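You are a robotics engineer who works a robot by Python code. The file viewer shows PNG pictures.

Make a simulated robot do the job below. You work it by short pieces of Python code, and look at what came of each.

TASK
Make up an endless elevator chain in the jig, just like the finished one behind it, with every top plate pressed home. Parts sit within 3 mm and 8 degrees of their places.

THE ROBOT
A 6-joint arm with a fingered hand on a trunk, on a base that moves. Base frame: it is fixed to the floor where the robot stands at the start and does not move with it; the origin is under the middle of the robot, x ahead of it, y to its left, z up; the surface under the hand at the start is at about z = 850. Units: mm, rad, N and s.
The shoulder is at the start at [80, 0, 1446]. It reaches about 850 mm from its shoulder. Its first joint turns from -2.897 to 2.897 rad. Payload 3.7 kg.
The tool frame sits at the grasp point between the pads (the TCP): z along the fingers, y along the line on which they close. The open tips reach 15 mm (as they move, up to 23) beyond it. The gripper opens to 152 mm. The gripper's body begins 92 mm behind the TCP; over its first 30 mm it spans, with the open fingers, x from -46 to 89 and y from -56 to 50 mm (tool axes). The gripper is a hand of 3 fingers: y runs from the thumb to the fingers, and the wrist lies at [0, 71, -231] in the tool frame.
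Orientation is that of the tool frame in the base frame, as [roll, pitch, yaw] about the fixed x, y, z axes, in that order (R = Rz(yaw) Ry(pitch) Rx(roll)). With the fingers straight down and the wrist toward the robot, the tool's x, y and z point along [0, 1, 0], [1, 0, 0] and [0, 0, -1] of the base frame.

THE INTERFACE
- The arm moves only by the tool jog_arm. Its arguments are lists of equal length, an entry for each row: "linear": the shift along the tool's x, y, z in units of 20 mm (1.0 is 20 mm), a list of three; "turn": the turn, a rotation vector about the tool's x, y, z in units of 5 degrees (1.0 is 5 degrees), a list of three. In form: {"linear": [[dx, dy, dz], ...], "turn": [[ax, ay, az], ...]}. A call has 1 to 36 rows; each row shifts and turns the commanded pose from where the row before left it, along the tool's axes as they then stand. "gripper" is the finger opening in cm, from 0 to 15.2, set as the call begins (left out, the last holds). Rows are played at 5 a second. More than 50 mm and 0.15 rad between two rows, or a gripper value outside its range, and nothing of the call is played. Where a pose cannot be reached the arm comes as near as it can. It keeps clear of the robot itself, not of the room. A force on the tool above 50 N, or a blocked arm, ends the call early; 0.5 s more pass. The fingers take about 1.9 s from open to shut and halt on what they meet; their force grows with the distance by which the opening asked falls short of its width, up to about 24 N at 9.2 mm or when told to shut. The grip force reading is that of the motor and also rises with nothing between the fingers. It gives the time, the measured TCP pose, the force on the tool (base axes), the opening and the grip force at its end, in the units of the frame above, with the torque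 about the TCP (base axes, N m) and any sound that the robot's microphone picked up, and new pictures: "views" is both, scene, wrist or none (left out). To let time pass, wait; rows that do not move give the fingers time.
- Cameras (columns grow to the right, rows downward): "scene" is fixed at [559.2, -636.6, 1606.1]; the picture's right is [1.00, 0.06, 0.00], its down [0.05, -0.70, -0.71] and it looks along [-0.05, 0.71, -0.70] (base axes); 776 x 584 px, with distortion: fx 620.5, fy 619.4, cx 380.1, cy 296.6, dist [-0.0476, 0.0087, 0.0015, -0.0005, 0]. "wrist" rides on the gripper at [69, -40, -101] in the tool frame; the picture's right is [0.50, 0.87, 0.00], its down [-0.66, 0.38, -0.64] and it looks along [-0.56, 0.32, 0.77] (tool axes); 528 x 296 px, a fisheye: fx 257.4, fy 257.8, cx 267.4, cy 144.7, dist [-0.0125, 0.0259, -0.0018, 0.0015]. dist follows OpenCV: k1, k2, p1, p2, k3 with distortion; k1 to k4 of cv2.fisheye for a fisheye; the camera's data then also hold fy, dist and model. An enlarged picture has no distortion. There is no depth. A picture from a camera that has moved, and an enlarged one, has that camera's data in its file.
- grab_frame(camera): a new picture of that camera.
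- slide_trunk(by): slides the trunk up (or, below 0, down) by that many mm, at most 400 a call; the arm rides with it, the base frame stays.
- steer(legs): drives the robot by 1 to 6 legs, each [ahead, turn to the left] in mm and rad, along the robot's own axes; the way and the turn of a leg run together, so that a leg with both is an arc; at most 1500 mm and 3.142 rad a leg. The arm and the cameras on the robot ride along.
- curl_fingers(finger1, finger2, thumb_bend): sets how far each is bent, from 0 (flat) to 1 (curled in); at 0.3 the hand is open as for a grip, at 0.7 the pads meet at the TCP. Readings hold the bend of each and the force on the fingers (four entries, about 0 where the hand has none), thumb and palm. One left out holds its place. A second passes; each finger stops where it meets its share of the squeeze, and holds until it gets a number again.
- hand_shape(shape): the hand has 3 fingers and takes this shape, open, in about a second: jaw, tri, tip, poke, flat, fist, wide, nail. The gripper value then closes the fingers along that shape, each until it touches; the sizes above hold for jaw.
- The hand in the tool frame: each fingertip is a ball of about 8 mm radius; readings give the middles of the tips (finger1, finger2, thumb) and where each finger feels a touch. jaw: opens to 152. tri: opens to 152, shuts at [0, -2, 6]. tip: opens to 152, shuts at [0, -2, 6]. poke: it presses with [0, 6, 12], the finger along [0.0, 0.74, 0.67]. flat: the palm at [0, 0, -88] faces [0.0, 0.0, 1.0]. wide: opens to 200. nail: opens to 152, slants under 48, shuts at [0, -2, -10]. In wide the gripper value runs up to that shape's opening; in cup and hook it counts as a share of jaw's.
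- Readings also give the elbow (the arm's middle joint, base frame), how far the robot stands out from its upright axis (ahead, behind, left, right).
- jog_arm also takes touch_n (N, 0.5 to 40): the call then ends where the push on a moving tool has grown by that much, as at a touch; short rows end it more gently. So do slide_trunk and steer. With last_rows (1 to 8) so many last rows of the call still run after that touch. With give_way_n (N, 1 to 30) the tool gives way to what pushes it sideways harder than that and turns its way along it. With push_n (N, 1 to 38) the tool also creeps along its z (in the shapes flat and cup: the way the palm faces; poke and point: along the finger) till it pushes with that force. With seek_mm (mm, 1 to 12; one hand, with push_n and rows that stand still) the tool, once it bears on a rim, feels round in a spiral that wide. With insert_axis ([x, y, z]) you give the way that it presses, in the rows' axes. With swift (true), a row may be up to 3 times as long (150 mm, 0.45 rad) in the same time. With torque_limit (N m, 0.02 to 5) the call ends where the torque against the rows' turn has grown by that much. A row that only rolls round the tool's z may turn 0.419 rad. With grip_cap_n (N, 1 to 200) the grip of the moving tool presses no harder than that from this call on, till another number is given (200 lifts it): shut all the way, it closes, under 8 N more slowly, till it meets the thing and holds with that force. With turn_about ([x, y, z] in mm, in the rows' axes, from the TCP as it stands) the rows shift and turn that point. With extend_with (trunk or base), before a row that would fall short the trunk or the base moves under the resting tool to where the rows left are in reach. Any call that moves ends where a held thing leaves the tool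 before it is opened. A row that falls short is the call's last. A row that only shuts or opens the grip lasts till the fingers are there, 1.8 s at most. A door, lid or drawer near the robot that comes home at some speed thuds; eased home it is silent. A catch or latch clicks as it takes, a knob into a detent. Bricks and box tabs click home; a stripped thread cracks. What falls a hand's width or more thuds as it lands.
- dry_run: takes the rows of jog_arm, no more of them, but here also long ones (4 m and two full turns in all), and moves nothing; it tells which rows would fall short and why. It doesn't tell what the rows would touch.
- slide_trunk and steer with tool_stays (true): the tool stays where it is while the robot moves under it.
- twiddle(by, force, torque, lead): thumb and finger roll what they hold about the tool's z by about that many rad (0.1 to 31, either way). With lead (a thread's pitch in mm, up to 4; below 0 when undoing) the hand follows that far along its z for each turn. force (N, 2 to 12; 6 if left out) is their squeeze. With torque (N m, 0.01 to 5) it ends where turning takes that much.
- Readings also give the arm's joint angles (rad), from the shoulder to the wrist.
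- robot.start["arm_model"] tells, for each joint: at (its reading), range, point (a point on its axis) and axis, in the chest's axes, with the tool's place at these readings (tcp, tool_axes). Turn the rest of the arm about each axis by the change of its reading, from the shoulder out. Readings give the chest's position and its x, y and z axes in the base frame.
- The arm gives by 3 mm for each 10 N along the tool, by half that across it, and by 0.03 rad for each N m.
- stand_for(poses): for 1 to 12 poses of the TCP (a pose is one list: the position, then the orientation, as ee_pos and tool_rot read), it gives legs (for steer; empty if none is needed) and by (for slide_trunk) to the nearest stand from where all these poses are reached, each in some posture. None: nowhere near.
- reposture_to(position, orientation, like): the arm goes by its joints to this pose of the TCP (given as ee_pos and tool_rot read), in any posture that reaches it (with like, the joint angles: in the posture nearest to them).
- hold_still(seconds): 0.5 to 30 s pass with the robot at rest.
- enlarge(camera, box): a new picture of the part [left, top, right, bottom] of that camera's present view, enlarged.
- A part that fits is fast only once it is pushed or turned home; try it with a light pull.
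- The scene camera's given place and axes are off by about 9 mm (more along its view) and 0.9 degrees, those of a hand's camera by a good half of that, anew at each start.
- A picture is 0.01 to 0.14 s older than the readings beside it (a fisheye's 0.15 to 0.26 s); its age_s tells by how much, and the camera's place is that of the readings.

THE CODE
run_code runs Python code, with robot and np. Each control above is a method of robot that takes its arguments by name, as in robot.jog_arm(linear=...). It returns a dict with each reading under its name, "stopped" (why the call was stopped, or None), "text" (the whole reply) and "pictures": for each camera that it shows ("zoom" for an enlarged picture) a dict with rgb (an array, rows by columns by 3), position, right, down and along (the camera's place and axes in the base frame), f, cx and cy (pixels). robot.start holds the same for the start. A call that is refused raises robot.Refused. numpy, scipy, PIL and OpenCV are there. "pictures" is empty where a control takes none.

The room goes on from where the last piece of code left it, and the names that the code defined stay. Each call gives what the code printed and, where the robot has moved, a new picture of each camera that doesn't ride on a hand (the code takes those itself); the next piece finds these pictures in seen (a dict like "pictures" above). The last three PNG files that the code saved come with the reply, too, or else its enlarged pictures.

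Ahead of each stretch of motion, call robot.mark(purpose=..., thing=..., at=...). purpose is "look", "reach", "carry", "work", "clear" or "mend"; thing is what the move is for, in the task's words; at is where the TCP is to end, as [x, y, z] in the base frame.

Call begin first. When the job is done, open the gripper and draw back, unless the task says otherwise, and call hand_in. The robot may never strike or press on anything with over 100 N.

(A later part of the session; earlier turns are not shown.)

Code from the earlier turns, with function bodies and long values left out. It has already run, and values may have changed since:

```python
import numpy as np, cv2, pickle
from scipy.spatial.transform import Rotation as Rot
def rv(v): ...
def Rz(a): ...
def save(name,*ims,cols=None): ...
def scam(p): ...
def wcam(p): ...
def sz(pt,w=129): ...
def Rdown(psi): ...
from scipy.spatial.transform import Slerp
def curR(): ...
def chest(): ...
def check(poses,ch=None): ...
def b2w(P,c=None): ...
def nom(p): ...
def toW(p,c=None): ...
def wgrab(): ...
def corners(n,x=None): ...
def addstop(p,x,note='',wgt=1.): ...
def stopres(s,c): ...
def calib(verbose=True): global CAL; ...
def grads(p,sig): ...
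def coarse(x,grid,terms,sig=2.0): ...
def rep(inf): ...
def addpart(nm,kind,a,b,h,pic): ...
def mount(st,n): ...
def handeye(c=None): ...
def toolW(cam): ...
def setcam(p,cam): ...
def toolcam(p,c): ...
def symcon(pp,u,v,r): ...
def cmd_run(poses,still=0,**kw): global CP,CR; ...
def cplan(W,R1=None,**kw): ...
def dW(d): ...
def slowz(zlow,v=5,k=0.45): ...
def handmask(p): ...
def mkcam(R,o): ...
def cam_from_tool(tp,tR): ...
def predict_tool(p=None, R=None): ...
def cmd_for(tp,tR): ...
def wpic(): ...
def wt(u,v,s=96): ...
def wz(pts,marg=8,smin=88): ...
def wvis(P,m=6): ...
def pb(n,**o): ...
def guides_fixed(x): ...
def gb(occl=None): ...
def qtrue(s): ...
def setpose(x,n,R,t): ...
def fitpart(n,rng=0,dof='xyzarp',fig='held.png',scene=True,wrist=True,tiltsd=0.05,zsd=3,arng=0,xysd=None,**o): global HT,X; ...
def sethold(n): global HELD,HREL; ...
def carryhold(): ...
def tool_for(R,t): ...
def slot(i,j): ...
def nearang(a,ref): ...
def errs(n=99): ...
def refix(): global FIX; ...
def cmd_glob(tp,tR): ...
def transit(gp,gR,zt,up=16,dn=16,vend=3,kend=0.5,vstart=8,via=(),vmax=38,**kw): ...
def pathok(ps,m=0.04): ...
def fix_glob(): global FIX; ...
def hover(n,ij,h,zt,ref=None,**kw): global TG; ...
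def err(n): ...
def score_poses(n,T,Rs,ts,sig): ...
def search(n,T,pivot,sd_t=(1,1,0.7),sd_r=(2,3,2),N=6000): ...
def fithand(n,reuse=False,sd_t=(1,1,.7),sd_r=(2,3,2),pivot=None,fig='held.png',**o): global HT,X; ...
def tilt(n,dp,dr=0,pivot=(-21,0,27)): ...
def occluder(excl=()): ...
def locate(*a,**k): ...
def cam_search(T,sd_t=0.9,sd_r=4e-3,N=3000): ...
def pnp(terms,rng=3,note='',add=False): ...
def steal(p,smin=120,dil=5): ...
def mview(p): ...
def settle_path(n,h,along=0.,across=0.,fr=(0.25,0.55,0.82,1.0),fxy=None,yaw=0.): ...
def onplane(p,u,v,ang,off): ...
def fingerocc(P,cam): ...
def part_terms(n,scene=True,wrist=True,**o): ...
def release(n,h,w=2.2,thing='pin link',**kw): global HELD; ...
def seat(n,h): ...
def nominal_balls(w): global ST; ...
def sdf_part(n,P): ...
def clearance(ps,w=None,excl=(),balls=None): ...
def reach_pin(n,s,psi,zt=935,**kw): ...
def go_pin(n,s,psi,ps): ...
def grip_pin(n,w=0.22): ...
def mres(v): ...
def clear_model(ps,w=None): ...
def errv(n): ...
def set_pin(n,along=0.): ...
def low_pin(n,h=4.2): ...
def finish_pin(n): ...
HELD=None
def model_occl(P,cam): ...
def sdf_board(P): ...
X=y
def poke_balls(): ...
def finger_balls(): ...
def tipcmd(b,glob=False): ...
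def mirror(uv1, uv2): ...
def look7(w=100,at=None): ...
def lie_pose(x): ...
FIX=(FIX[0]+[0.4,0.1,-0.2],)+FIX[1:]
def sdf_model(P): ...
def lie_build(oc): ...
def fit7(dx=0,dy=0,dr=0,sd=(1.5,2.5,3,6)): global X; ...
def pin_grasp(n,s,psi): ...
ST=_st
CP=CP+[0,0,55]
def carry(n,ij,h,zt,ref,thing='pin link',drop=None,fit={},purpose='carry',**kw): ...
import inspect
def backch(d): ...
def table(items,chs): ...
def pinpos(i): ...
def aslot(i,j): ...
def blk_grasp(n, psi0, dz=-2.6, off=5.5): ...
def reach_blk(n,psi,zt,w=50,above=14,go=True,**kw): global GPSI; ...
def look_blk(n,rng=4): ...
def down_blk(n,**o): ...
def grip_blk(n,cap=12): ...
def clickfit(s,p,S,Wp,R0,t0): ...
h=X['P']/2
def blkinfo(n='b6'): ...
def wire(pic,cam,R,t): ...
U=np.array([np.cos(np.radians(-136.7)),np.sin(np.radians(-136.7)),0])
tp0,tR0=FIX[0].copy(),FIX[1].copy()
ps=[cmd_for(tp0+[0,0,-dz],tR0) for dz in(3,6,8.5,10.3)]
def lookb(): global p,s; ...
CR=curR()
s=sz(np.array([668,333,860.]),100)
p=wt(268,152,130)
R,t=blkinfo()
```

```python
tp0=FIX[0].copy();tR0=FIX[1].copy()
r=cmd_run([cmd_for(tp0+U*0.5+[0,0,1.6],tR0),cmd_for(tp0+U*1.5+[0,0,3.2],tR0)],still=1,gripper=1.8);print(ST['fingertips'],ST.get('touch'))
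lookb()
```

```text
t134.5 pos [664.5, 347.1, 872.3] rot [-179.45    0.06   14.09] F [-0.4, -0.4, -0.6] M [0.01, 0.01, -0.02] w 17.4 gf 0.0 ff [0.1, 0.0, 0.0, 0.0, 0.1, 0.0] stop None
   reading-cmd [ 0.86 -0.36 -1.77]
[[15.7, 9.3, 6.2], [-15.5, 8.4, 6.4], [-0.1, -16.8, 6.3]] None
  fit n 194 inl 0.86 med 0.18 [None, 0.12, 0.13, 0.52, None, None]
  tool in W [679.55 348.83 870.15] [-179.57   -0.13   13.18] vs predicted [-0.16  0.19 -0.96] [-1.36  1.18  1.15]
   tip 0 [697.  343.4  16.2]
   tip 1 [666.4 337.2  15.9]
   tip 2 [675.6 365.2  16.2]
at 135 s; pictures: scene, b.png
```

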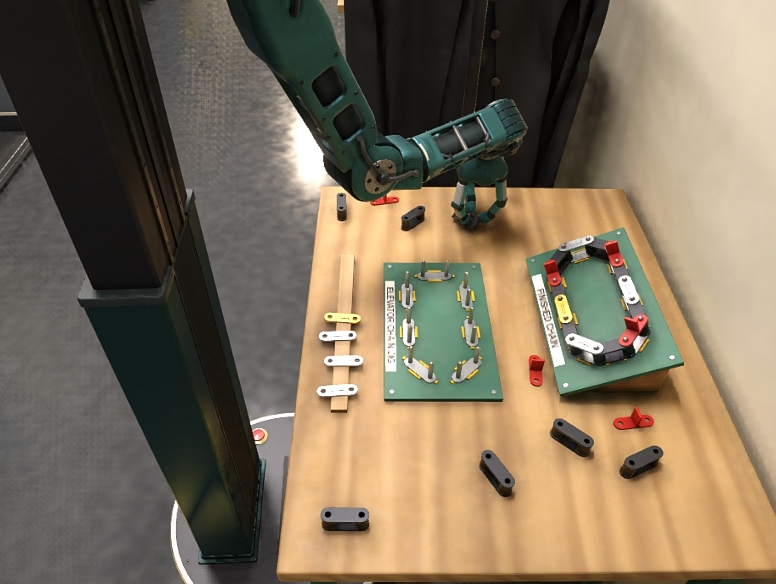

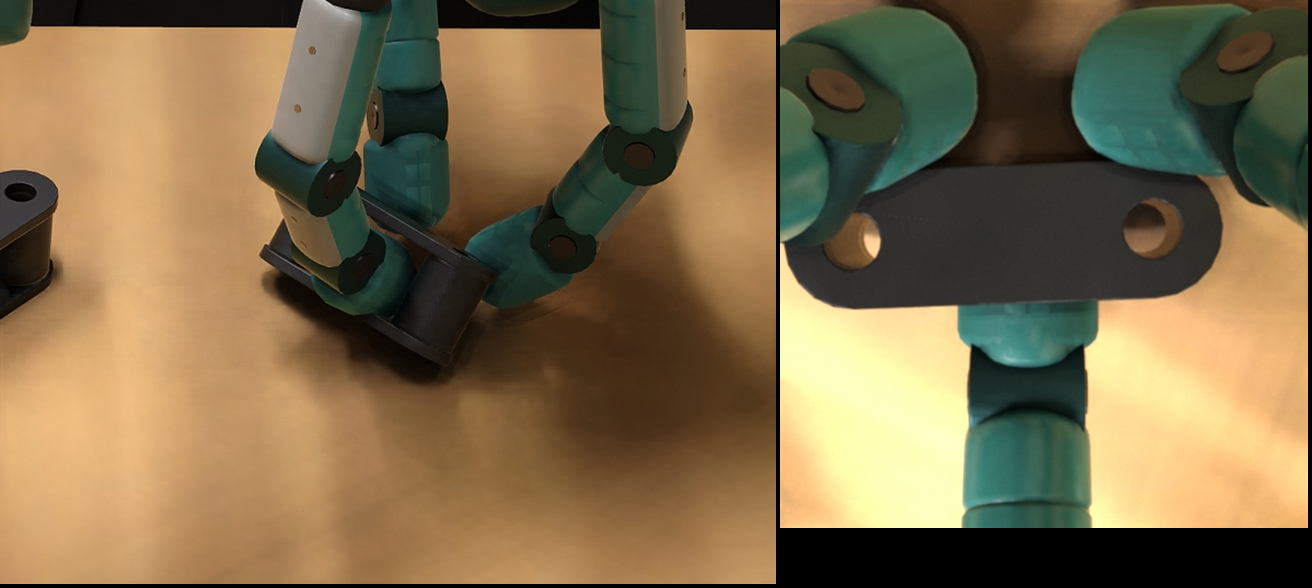

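```python
r=cmd_run([cmd_for(FIX[0]+U*1.5+[0,0,0.6],tR0),cmd_for(FIX[0]+U*3.5+[0,0,1.0],tR0)],still=2,gripper=3.2);print(ST['fingertips'],ST.get('touch'))
lookb()
```

```text
t135.4 pos [661.0, 345.3, 874.3] rot [-179.56    0.06   14.09] F [0.3, 0.7, -1.2] M [-0.02, 0.0, 0.0] w 31.1 gf 0.1 ff [0.0, 0.2, 0.0, 0.0, 0.0, 0.0] stop None
   reading-cmd [-0.15  0.25 -0.76]
[[20.9, 11.3, 5.5], [-21.3, 12.3, 5.2], [-0.5, -23.4, 6.3]] None
  fit n 229 inl 0.90 med 0.19 [None, 0.16, 0.16, 0.48, None, None, None, 0.16]
  tool in W [676.2  345.88 872.27] [-179.6    -0.03   13.3 ] vs predicted [-0.8  -0.54  1.12] [-2.15  2.7   3.3 ]
   tip 0 [699.1 339.7  19. ]
   tip 1 [658.3 329.   19.2]
   tip 2 [670.3 368.6  18.4]
at 135 s; pictures: scene, b.png
```

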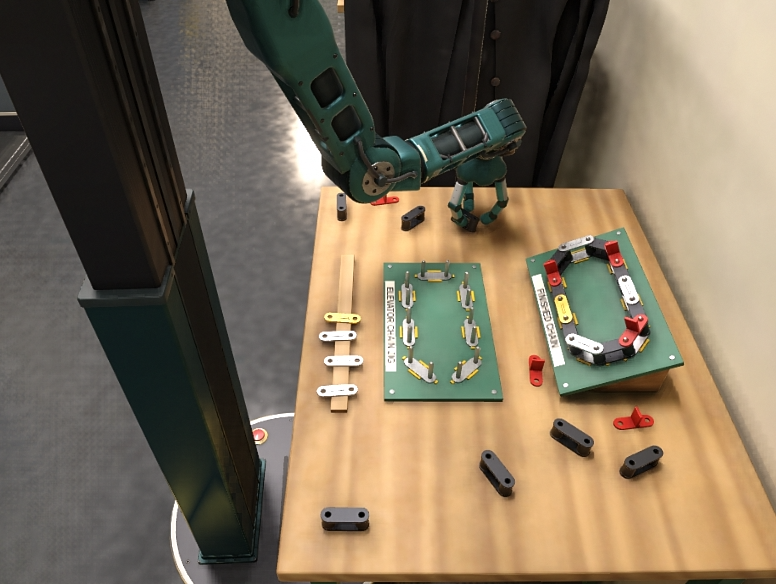

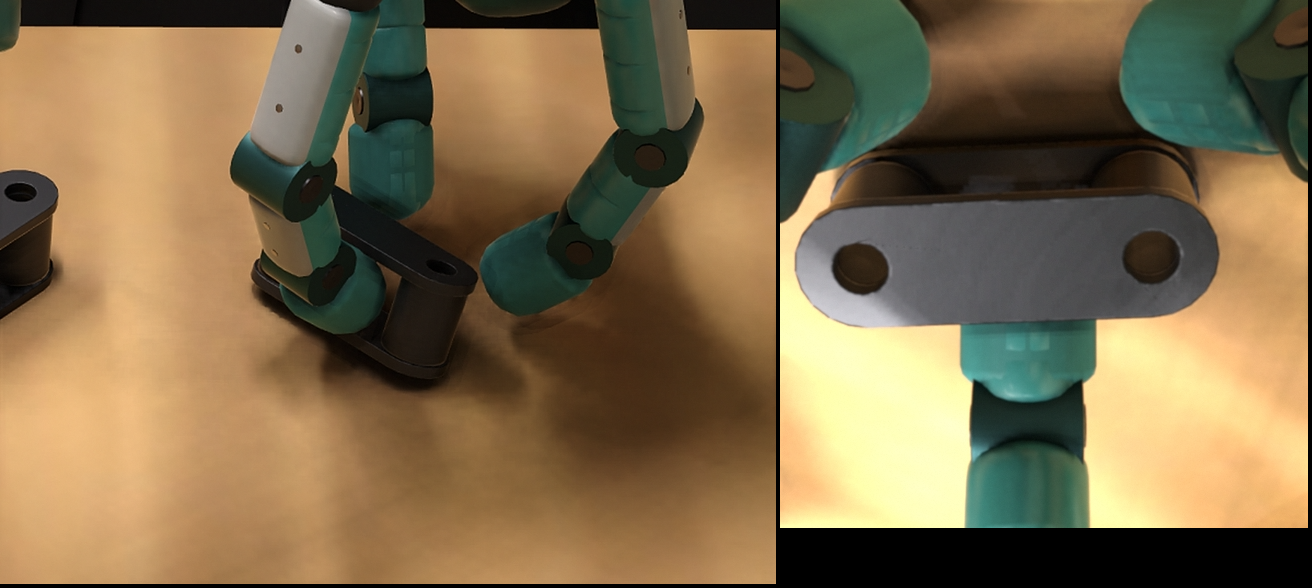

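```python
r=cmd_run([cmd_for(FIX[0]+U*a+[0,0,-b],tR0) for a,b in((2,1),(6,2),(9,2))],still=2,gripper=5.2);print(ST['fingertips'],ST.get('touch'))
lookb()
```

```text
t136.5 pos [654.7, 338.2, 873.1] rot [-179.56    0.06   14.09] F [0.0, 0.0, 0.6] M [0.01, 0.0, 0.01] w 51.2 gf 0.0 ff [0.0, 0.0, 0.1, 0.0, 0.0, 0.0] stop None
   reading-cmd [-0.06 -0.64  0.02]
[[29.9, 17.1, 5.8], [-30.1, 17.0, 6.4], [-0.2, -34.6, 5.8]] None
  fit n 203 inl 0.86 med 0.18 [0.16, 0.42, None, 0.78, None, None, 0.12, 0.29, 0.27]
  tool in W [670.03 339.62 870.57] [-179.61   -0.07   13.32] vs predicted [ 0.38 -0.09  0.3 ] [-2.16  2.07  3.57]
   tip 0 [703.1 329.9  17. ]
   tip 1 [644.6 316.2  16.3]
   tip 2 [661.9 373.3  17.3]
at 137 s; pictures: scene, b.png
```

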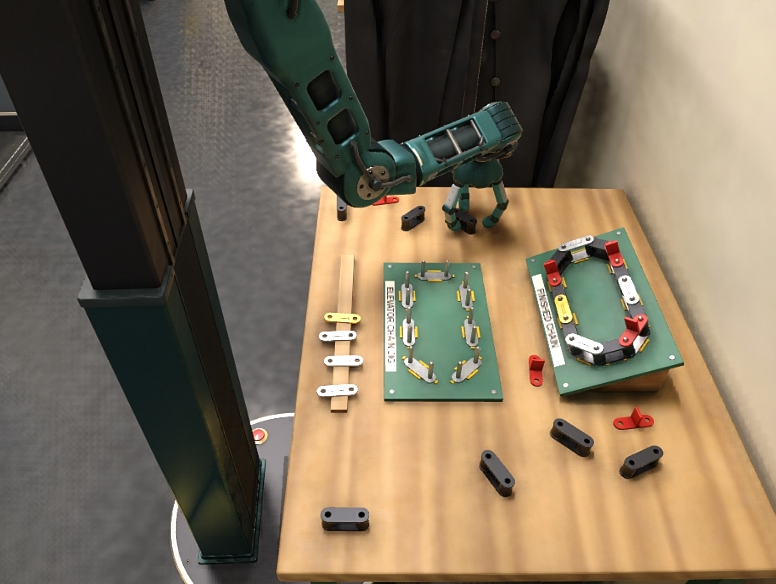

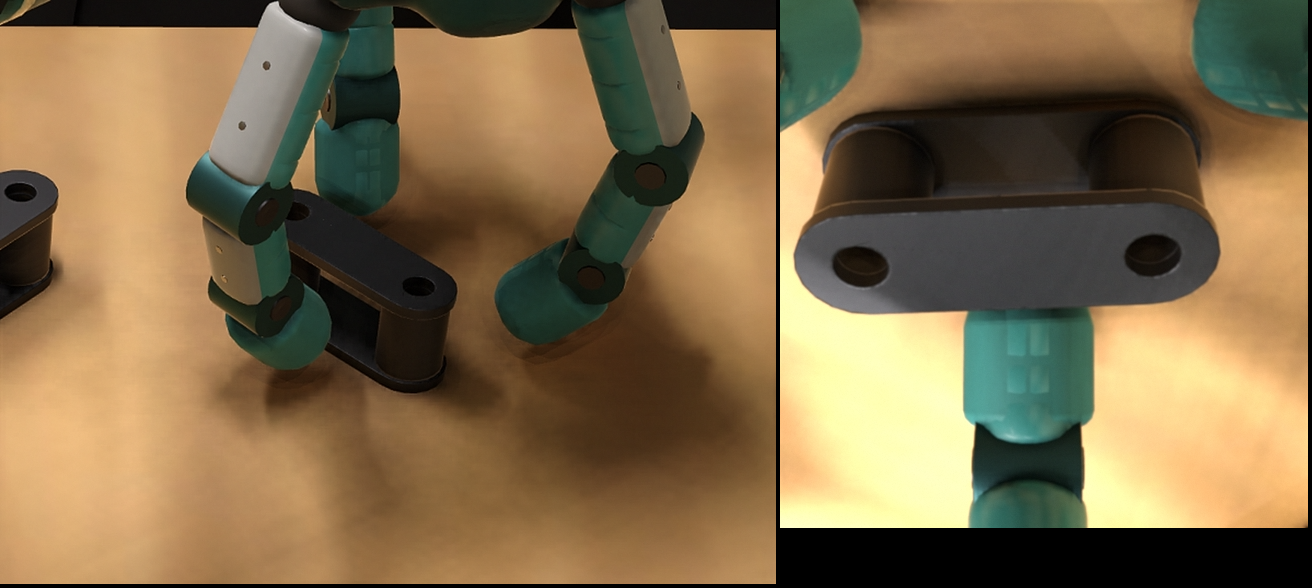

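```python
setpose(X,'b6',Rz(np.radians(-43)),np.array([659.5,331.,X['tz']]))
fithand('b6',pivot=(0,0,0),sd_t=(2,2,.3),sd_r=(.3,.3,2))
X['b6z']=X['tz'];X['b6r']=X['b6p']=0.
ZB=12.3
def blk_grasp(n,psi0,zb=None):
    # one finger at the block's end, the other two beside the same roller
    a=X[n+'a'];k=np.round((np.radians(psi0)-a-np.pi/6)/(np.pi/3));psi=a+np.pi/6+k*np.pi/3
    dirs=[psi-np.pi/6,psi-5*np.pi/6,psi+np.pi/2];i=int(np.argmin([abs(np.sin(d-a)) for d in dirs]))
    e=np.array([np.cos(dirs[i]),np.sin(dirs[i])]);tR=Rdown(psi)
    tip=np.r_[np.array([X[n+'x'],X[n+'y']])+X['P']/2*e,X['tz']+(ZB if zb is None else zb)]
    return tip-tR@[0.,0.2,5.9],tR,['finger1','finger2','thumb'][i]
GPSI=-13
tp,tR,sf=blk_grasp('b6',GPSI);print(sf,tp-FIX[0])
sl=Slerp([0,1],Rot.from_matrix([FIX[1],tR]))
ps=[cmd_for(FIX[0]+(tp-FIX[0])*f,sl(g).as_matrix()) for f,g in((.12,.12),(.38,.36),(.68,.64),(.92,.88),(1,1))]
pathok(ps);clearance(ps,52);clearance(ps,40);clearance(ps[-1:],40)
```

```text
fit n 138 inl 0.97 med 0.24 [0.23, 0.17, 0.29]
  b6 moved [-1.27  1.86  0.1 ] dyaw -0.45 | pos [658.23 332.86 847.84] yaw -43.45 roll -0.15 pitch 0.18 sd [0.03 0.03 0.02 0.07 0.06 0.08]
finger1 [  3.4  -20.92  -4.63]
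 clearance: [('b6', (1.6, 1, 'hand')), ('b7', (49.5, 5, 'hand'))]
 clearance: [('b6', (-4.2, 1, 'hand')), ('b7', (51.9, 4, 'hand'))]
 clearance: [('b6', (-0.4, 1, 'hand')), ('b7', (47.5, 1, 'hand'))]
at 137 s; pictures: held.png
```

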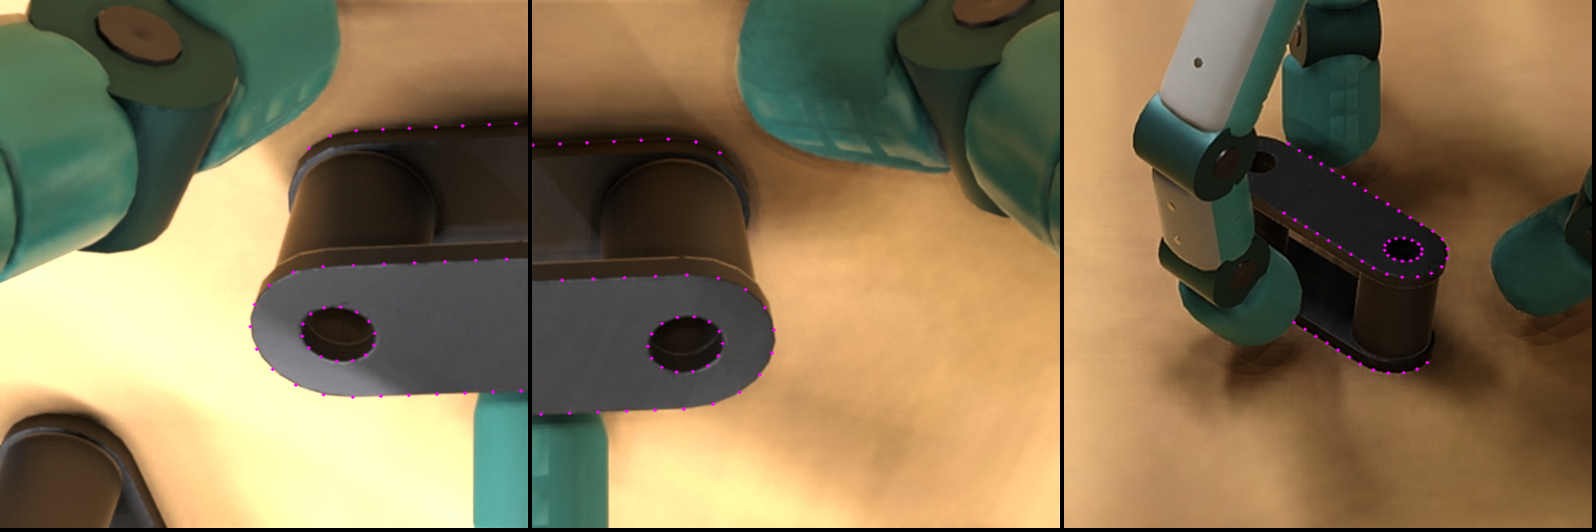

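```python
robot.mark(purpose='mend',thing='block link',at=ps[-1][0].tolist())
r=cmd_run(ps,still=2);assert not r['stopped']
locate('at b6',maxd=300);tp,tR,sf=blk_grasp('b6',GPSI);print(tp-FIX[0],np.degrees(Rot.from_matrix(tR@FIX[1].T).as_rotvec()))
fithand('b6',pivot=(0,0,0),sd_t=(1,1,.3),sd_r=(.3,.3,1))
```

```text
t138.0 pos [659.0, 318.0, 869.0] rot [-179.85    0.11  -12.83] F [0.2, 0.0, -0.3] M [0.01, -0.02, -0.02] w 51.2 gf 0.0 ff [0.0, 0.1, 0.1, 0.1, 0.0, 0.1] stop None
   reading-cmd [ 0.56 -0.19  0.52]
  fit n 773 inl 0.91 med 0.21 [0.14, None, 0.38, None, 0.24, 0.3, 0.19, 0.1, 0.21, 0.12, 0.22, None]
  tool in W [673.49 319.7  865.24] [-179.92   -0.14  -13.39] vs predicted [ 0.07  1.   -0.71] [ 0.84 -2.71  1.09]
[-0.07 -1.    0.71] [-0.05  0.16 -0.06]
  fit n 160 inl 0.97 med 0.22 [0.15, 0.41, 0.19]
  b6 moved [-0.01  0.1  -0.01] dyaw 0.18 | pos [658.22 332.96 847.73] yaw -43.27 roll 0.22 pitch 0.06 sd [0.02 0.03 0.02 0.04 0.07 0.04]
at 138 s; pictures: scene, held.png
```

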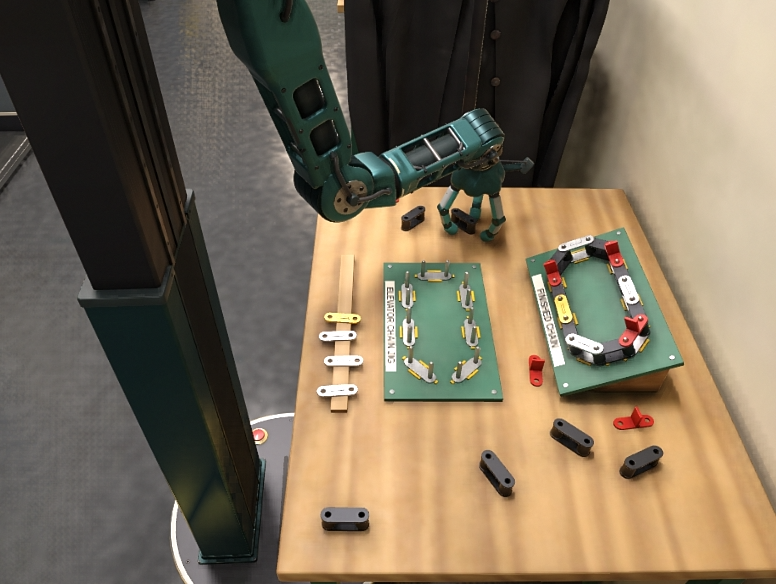

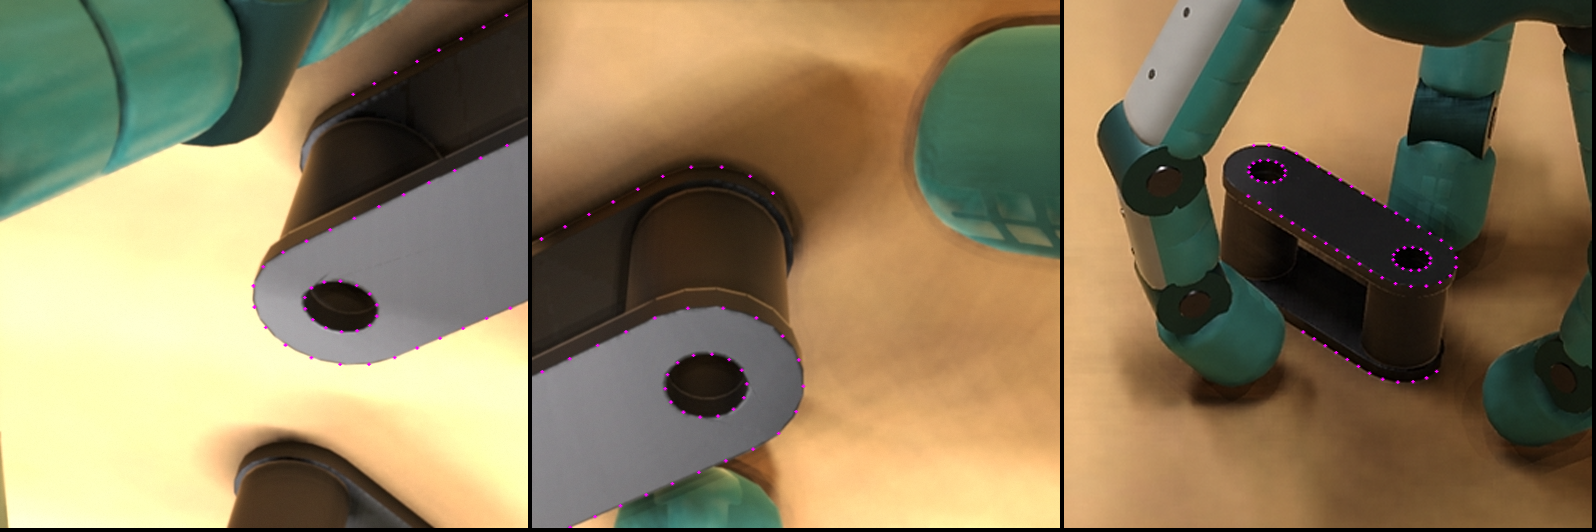

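```python
tp,tR,sf=blk_grasp('b6',GPSI)
r=cmd_run([cmd_for(tp,tR)],still=0,gripper=2.6)
r=cmd_run([],still=1,gripper=0.9,grip_cap_n=10);print('  tips',r['fingertips'],r.get('touch'))
r=cmd_run([],still=2);print('  tips',r['fingertips'],r.get('touch'))
locate('b6 gripped',excl=['b6'],maxd=300);fithand('b6',pivot=(21,0,12),sd_t=(1,1,.6),sd_r=(1.5,1.5,2));sethold('b6')
```

```text
t138.7 pos [658.5, 316.7, 866.9] rot [-179.85    0.11  -12.78] F [0.2, 0.4, 0.0] M [0.02, 0.04, 0.01] w 32.9 gf 4.3 ff [0.0, 0.0, 0.0, 0.0, 0.0, 0.1] stop None
   reading-cmd [ 0.08 -0.65 -2.28]
t139.8 pos [658.4, 316.8, 866.7] rot [-179.85    0.11  -12.78] F [0.2, -0.5, -0.3] M [-0.03, 0.02, 0.05] w 16.9 gf 9.9 ff [8.3, 8.2, 0.0, 0.0, 8.7, 0.0] stop None
   reading-cmd [-0.02 -0.55 -2.48]
  tips [[12.6, 8.6, 5.4], [-12.3, 7.2, 5.7], [0.4, -15.5, 5.0]] [[9.1, 4.1, 4.8], [-9.5, 4.4, 8.3], [0.0, -9.1, 5.5]]
t140.3 pos [658.4, 316.8, 866.7] rot [-179.85    0.11  -12.78] F [-0.4, 0.1, -0.7] M [0.0, 0.02, 0.0] w 16.9 gf 10.0 ff [8.4, 8.4, 0.0, 0.0, 8.7, 0.0] stop None
   reading-cmd [-0.02 -0.55 -2.48]
  tips [[12.6, 8.6, 5.4], [-12.3, 7.2, 5.7], [0.4, -15.5, 5.0]] [[9.5, 4.2, 5.2], [-9.0, 4.0, 8.6], [-0.3, -9.7, 4.9]]
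  fit n 650 inl 0.90 med 0.20 [0.13, None, 0.34, None, 0.26, 0.23, 0.18, 0.19, None]
  tool in W [673.33 318.   865.14] [-179.86   -0.09  -13.51] vs predicted [-0.13 -0.85 -0.81] [ 1.92 -2.12 -4.17]
  fit n 123 inl 0.98 med 0.22 [0.21, 0.33, 0.2]
  b6 moved [0.66 0.05 0.78] dyaw -0.06 | pos [658.89 333.01 848.51] yaw -43.33 roll 3.02 pitch -0.77 sd [0.03 0.04 0.02 0.04 0.1  0.04]
  in tool: centre [-17.58 -11.18  16.63] axis 29.8 up [-0.04  0.04 -1.  ]
at 140 s; pictures: scene, held.png
```

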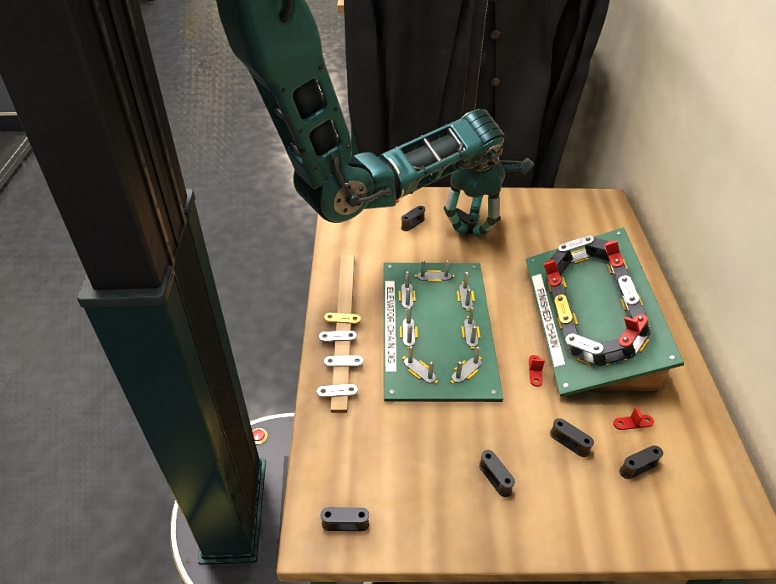

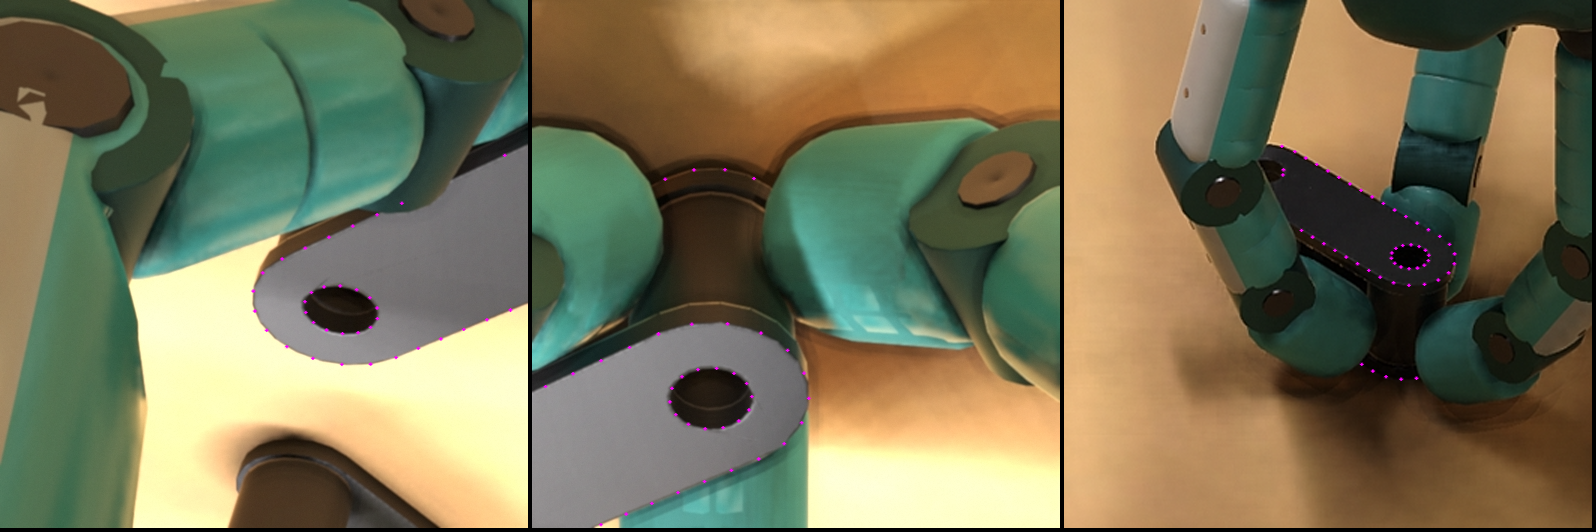

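```python
_slot=slot
def slot(i,j): return aslot(i,j) if i%2 else _slot(i,j)
print(HELD)
carry('b6',(11,12),44,927,-43,thing='block link',drop=41,up=18)
```

```text
b6
 goal [642.41 149.09 918.48] [177.92   2.11  -9.96]
 path: rows 10 margins [2.32 1.09 0.59 2.24 0.36 0.54] elbow x 94 maxdq 0.11
 clearance: [('p1', (9.1, 9, 'load')), ('p7', (9.1, 9, 'load')), ('b7', (51.5, 1, 'load')), ('p6', (56.4, 9, 'hand'))]
 model clearance 71 at row 9
t143.2 pos [642.8, 150.1, 918.1] rot [177.79   2.18  -9.97] F [-0.4, 0.4, -1.3] M [-0.02, 0.02, 0.0] w 16.8 gf 10.8 ff [7.5, 8.1, 0.1, 0.0, 8.3, 0.1] stop None
   reading-cmd [ 0.39  1.01 -0.38]
  tips [[12.6, 8.6, 5.4], [-12.3, 7.2, 5.7], [0.4, -15.5, 5.0]]
  fit n 786 inl 0.87 med 0.34 [0.32, 0.55, 0.66, 0.36, 0.43, 0.13, 0.66, 0.3, 0.33, 0.38, 0.24, None, 0.39, 0.55, None, 0.47, 0.66, 0.56, 0.38]
  tool in W [653.58 148.85 915.85] [177.87   1.97 -10.83] vs predicted [-2.24  0.97 -0.52] [-0.76 -1.64 -0.15]
  fit n 115 inl 0.87 med 0.46 [0.36, 0.46, 0.51]
  b6 moved [ 0.61 -0.06 -0.44] dyaw -0.49 | pos [638.35 162.57 899.  ] yaw -41.10 roll -0.34 pitch -2.06 sd [0.08 0.1  0.06 0.15 0.23 0.16]
  in tool: centre [-16.95 -11.25  17.04] axis 30.4 up [-0.06  0.01 -1.  ]
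  err along -1.80 across -0.36 yaw -0.50 height 43.00 roll -0.34 pitch -2.06
at 143 s; pictures: scene, held.png
```

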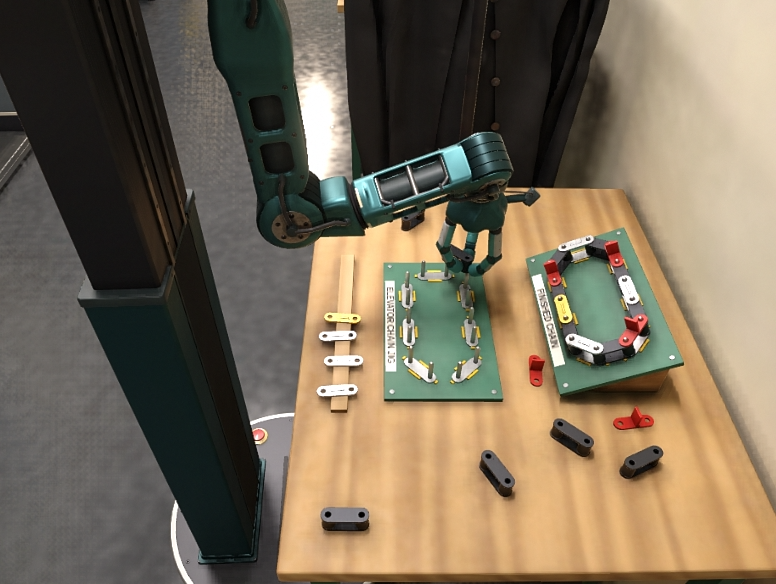

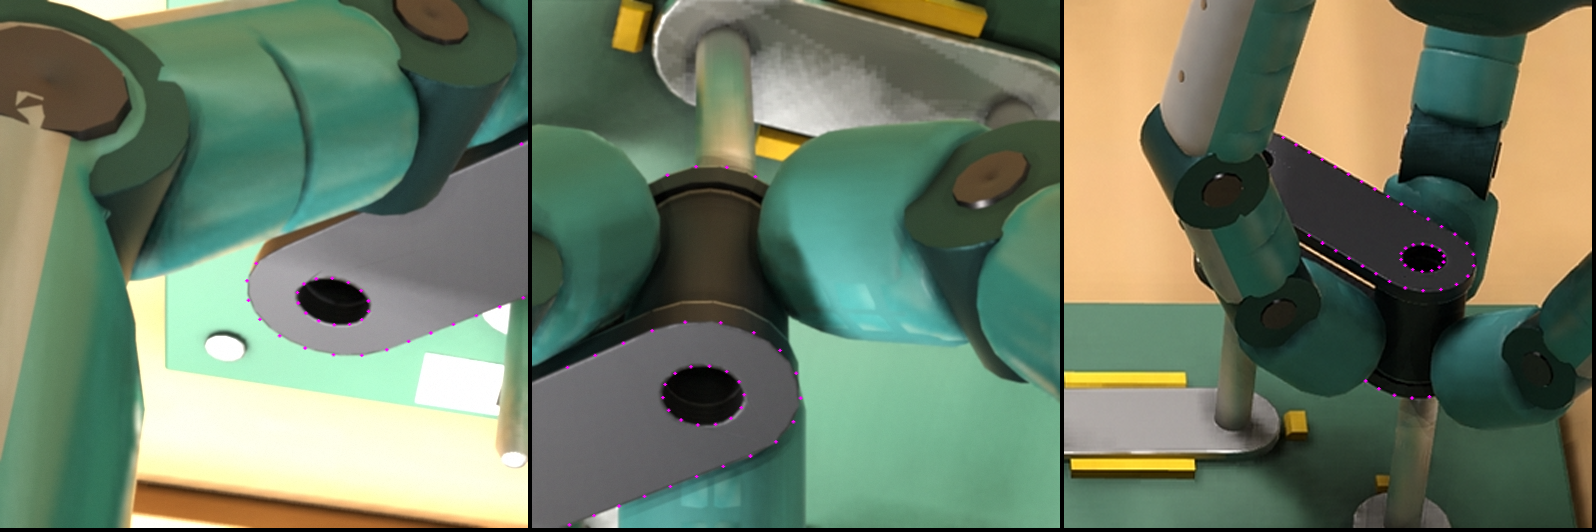

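```python
def lower_to(n,hs,gs,still=1,**kw):
    h0=X[n+'z']-X['jz'];fr=[(h0-a)/(h0-hs[-1]) for a in hs]
    ps=settle_path(n,hs[-1],fr=fr,fxy=gs)
    r=cmd_run(ps,still=still,**kw)
    if r['stopped']: globals()['CR']=curR()
    return r
def see(n,note='',**o):
    locate(note+' '+n);fithand(n,**{**dict(sd_r=(1.2,1.2,1),sd_t=(.6,.6,.6)),**o});sethold(n);err(n)
r=lower_to('b6',[42,40.5,39,36.5,33.5,30],[0.6,1,1,1,1,1],touch_n=6);see('b6')
```

```text
t145.1 pos [644.7, 148.5, 904.6] rot [179.11   3.72  -9.28] F [-0.2, 0.4, -0.3] M [-0.02, -0.04, 0.01] w 16.8 gf 10.1 ff [7.8, 8.2, 0.2, 0.0, 8.6, 0.0] stop None
   reading-cmd [ 0.19  0.58 -0.26]
  fit n 664 inl 0.88 med 0.32 [0.08, 0.49, 0.3, 0.25, None, 0.33, 0.74, 1.06, 0.67, 0.62, 0.91, 0.43, 0.15, 0.68, 0.77, 0.39, 0.28]
  tool in W [656.52 147.34 902.56] [179.15   3.51 -10.13] vs predicted [ 0.83 -0.28  0.46] [-1.27 -0.97  2.46]
  fit n 116 inl 0.98 med 0.24 [0.21, 0.32, 0.22]
  b6 moved [-0.   -0.03  0.14] dyaw 0.21 | pos [640.75 161.29 886.57] yaw -40.25 roll -0.01 pitch 0.47 sd [0.04 0.04 0.02 0.05 0.1  0.05]
  in tool: centre [-16.96 -11.22  16.9 ] axis 30.2 up [-0.05  0.02 -1.  ]
  err along 0.85 across 0.24 yaw 0.35 height 30.57 roll -0.01 pitch 0.47
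at 145 s; pictures: scene, held.png
```

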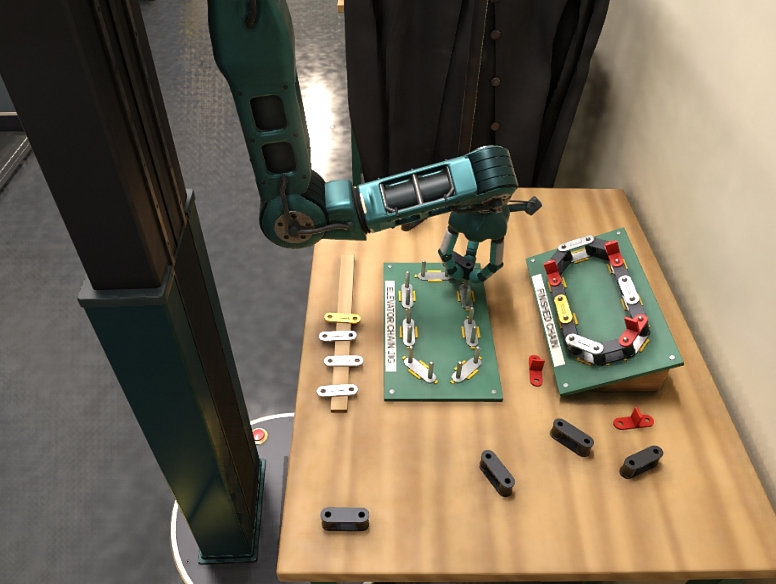

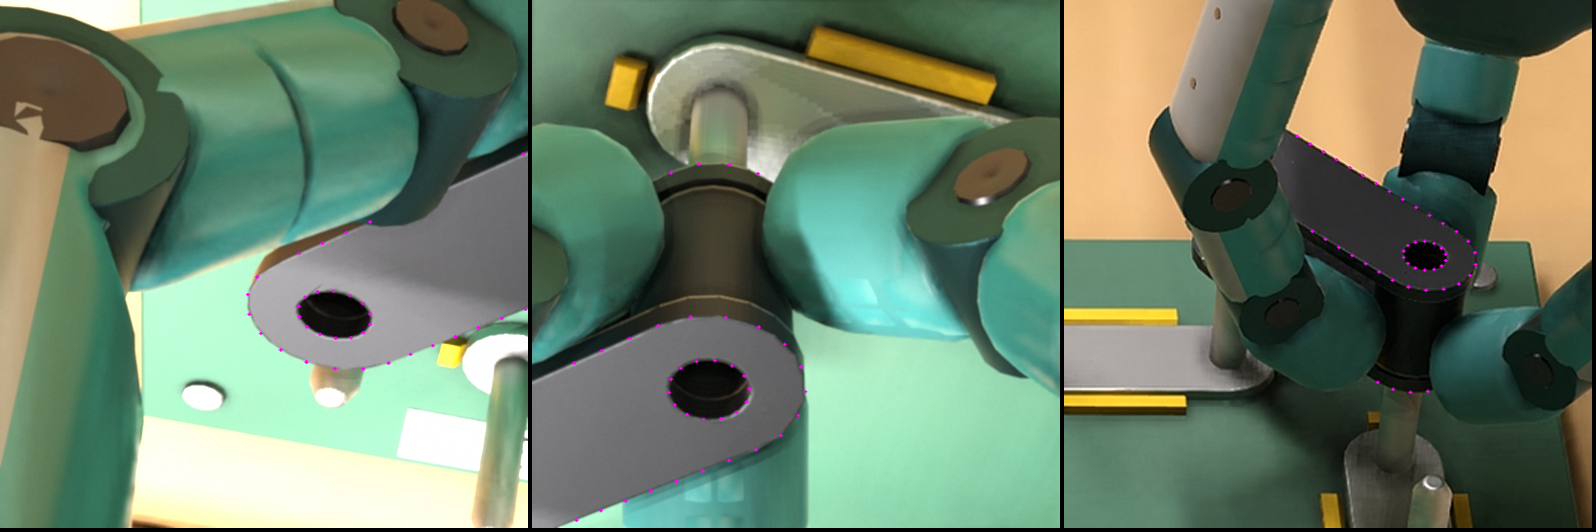

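```python
ps=settle_path('b6',3.6,fr=(0.3,0.6,1),fxy=(1,1,1));clearance(ps,26);pathok(ps)
r=lower_to('b6',[28,24,19,14,9.5,6,3.8],[0.7,1,1,1,1,1,1],touch_n=6);see('b6')
```

```text
clearance: [('p7', (0.6, 3, 'load')), ('p1', (0.8, 3, 'load')), ('p6', (46.3, 3, 'hand')), ('p5', (47.2, 3, 'hand'))]
t147.2 pos [643.7, 147.5, 878.4] rot [178.59   3.5   -9.85] F [-0.2, 0.2, -2.1] M [-0.01, 0.02, -0.01] w 16.3 gf 10.5 ff [8.0, 9.0, 0.0, 0.0, 8.8, 0.0] stop None
   reading-cmd [ 0.19 -0.77 -0.14]
  fit n 668 inl 0.82 med 0.33 [0.17, 0.83, 0.31, 0.24, 0.5, 0.31, 0.32, 0.16, 0.78, 0.13, None, 1.02, 0.11, 0.56, 1.14, 0.09, 0.42, 0.14, 0.25, 0.67]
  tool in W [655.73 147.14 875.83] [178.76   3.4  -10.76] vs predicted [ 0.21 -0.56 -0.13] [-1.71  5.71 -4.65]
  fit n 74 inl 0.96 med 0.24 [0.26, 0.15, 0.36]
  b6 moved [ 0.06  0.09 -0.29] dyaw 0.30 | pos [640.19 161.24 859.45] yaw -40.57 roll -0.07 pitch -0.23 sd [0.04 0.04 0.03 0.07 0.09 0.06]
  in tool: centre [-16.9  -11.32  17.18] axis 29.9 up [-0.06  0.02 -1.  ]
  err along 0.46 across -0.17 yaw 0.03 height 3.45 roll -0.07 pitch -0.23
at 147 s; pictures: scene, held.png
```

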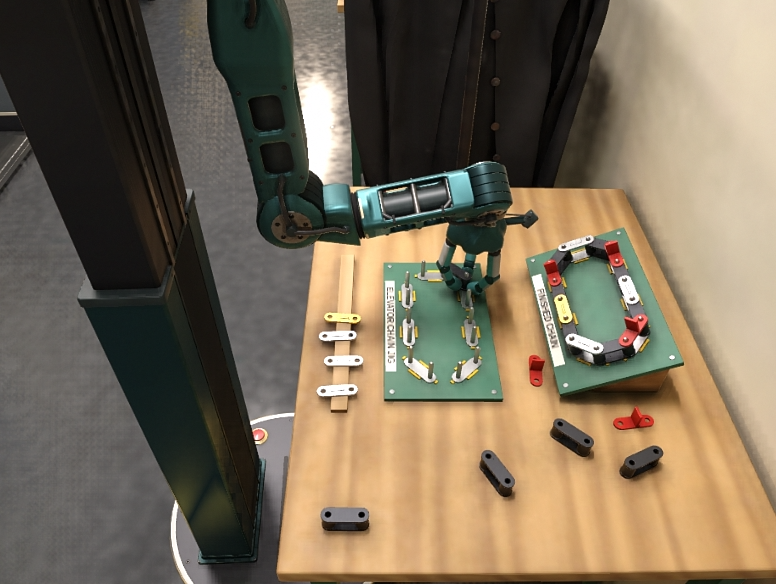

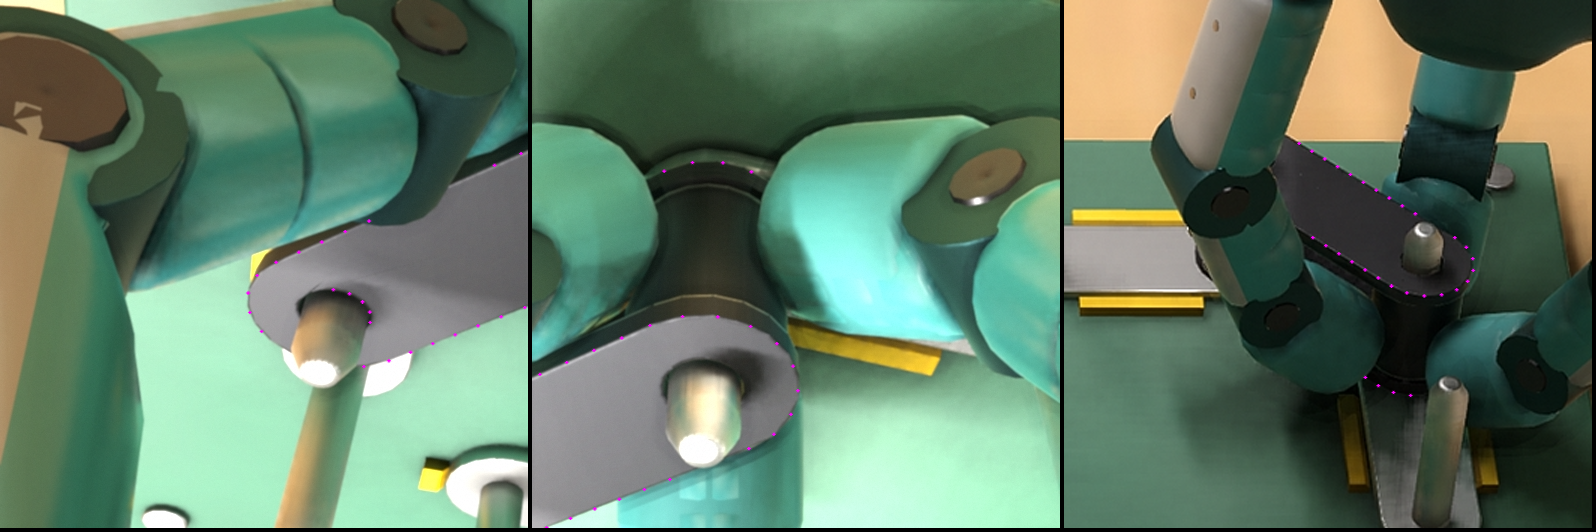

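```python
H_=HELD;HELD=None;clearance([(CP,CR)],36);HELD=H_
release('b6',3,w=3.6,thing='block link');seat('b6',2.95)
ZB=13.3
ps=reach_blk('b2',-26,925,w=38,above=22,go=False,up=36)
print(np.round([p for p,R in ps],1))
```

```text
clearance: [('b6', (2.9, 1, 'hand')), ('p7', (4.7, 1, 'hand')), ('p1', (20.2, 1, 'hand')), ('p6', (45.7, 1, 'hand'))]
t148.4 pos [643.7, 147.5, 878.4] rot [178.65   3.61  -9.8 ] F [-0.2, 0.3, -0.5] M [-0.03, 0.01, -0.02] w 35.6 gf 0.0 ff [0.0, 0.1, 0.1, 0.0, 0.0, 0.0] stop None
   reading-cmd [ 0.19 -0.77 -0.14]
  fit n 733 inl 0.83 med 0.37 [0.08, 0.56, 0.32, 0.32, 0.42, 0.32, 0.28, 0.17, 0.62, 0.13, None, 0.54, 0.15, 0.83, 1.15, 0.35, 0.48, 0.38, 0.3, 0.44]
  tool in W [655.39 147.34 875.59] [178.68   3.37 -10.65] vs predicted [-0.35  0.2  -0.24] [-1.6  -0.3   1.97]
  fit n 95 inl 0.92 med 0.25 [0.2, 0.21, 0.25]
  b6 moved [-0.22 -0.34  0.17] dyaw 0.57 | pos [639.73 161.33 859.17] yaw -40.04 roll -0.05 pitch -0.03 sd [0.04 0.05 0.02 0.07 0.08 0.08]
  err along 0.05 across -0.40 yaw 0.57 height 3.17 roll -0.05 pitch -0.03
 single finger1 goal [ 691.87 -221.    891.09]
 path: rows 16 margins [1.9  1.09 0.6  2.13 0.03 0.96] elbow x 94 maxdq 0.13
Traceback (most recent call last):
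  File "code122", line 4, in <module>
    ps=reach_blk('b2',-26,925,w=38,above=22,go=False,up=36)
  File "code100", line 5, in reach_blk
    ps=transit(gp,gR,zt,**{**dict(up=16,dn=8,vend=4),**kw});pathok(ps);cl=clearance(ps,w);cm=clear_model(ps,w)
                                                            ~~~~~~^^^^
AssertionError: path not feasible
at 148 s; pictures: scene, held.png
```

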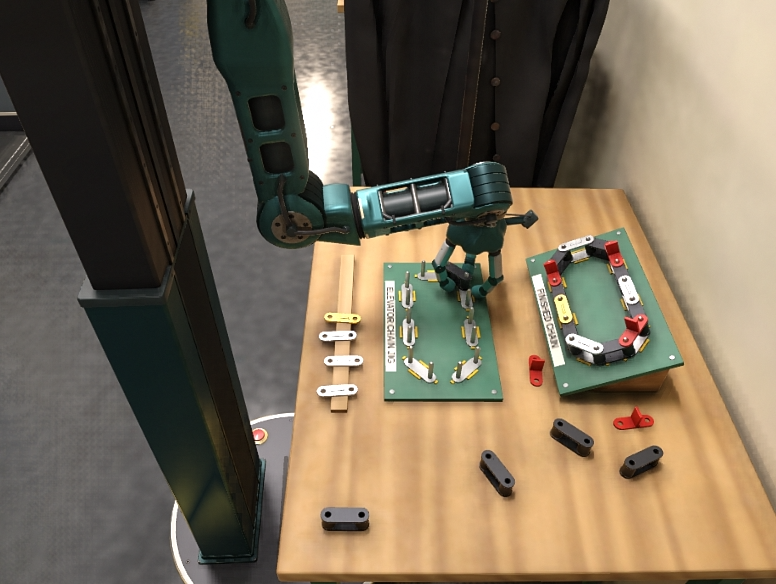

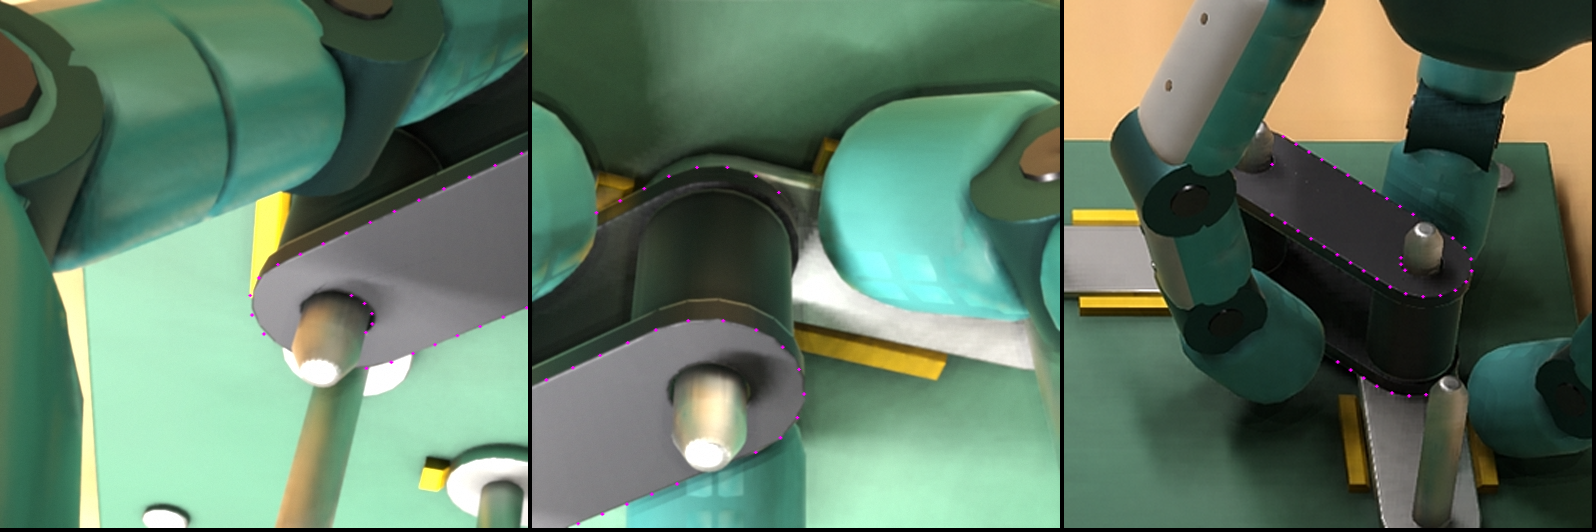

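```python
def margins(ps):
    ch=chest();hd=ST['robot x, y, heading'][2]
    return [round(float(min(check([p_])[1] if False else [0])),2) for p_ in ps]
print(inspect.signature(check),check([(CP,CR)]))
GPSI=-26;tp,tR,sf=blk_grasp('b2',GPSI);gp,gR=cmd_glob(tp+[0,0,22],tR)
for kw in [dict(zt=921,via=[(668,-70,921)]),dict(zt=919)]:
    try:
        zt=kw.pop('zt');ps=transit(gp,gR,zt,up=34,dn=6,vend=4,**kw);print(np.round([np.r_[p,np.degrees(Rot.from_matrix(R).as_euler('xyz')[2])] for p,R in ps],1));pathok(ps);clearance(ps,38)
    except Exception as e: print(repr(e))
```

```text
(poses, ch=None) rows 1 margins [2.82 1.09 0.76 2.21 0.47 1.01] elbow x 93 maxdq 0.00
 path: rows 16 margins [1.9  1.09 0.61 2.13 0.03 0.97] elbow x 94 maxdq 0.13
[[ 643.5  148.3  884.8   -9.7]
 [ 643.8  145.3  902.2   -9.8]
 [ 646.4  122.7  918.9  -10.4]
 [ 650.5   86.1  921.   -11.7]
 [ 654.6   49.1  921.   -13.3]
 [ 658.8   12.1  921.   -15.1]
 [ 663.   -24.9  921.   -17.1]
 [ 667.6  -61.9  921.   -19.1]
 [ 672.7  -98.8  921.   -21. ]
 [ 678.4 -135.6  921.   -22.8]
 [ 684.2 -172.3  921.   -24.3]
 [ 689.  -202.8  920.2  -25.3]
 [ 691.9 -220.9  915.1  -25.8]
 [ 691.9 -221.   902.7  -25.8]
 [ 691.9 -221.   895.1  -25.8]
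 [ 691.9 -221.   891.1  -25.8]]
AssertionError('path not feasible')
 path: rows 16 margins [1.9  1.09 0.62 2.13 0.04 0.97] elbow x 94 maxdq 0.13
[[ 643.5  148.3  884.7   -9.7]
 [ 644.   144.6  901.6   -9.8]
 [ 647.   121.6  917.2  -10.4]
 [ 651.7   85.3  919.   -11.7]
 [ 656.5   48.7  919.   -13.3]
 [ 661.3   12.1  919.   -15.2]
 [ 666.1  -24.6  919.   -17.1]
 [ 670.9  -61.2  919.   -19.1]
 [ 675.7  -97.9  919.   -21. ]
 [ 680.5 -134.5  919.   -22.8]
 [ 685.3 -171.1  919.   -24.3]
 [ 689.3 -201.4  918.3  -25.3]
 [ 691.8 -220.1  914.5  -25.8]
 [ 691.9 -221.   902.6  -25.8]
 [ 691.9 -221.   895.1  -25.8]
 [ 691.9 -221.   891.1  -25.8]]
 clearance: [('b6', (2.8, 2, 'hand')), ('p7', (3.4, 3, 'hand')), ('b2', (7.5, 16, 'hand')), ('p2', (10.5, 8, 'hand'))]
at 148 s; pictures: none, as the robot has not moved
```

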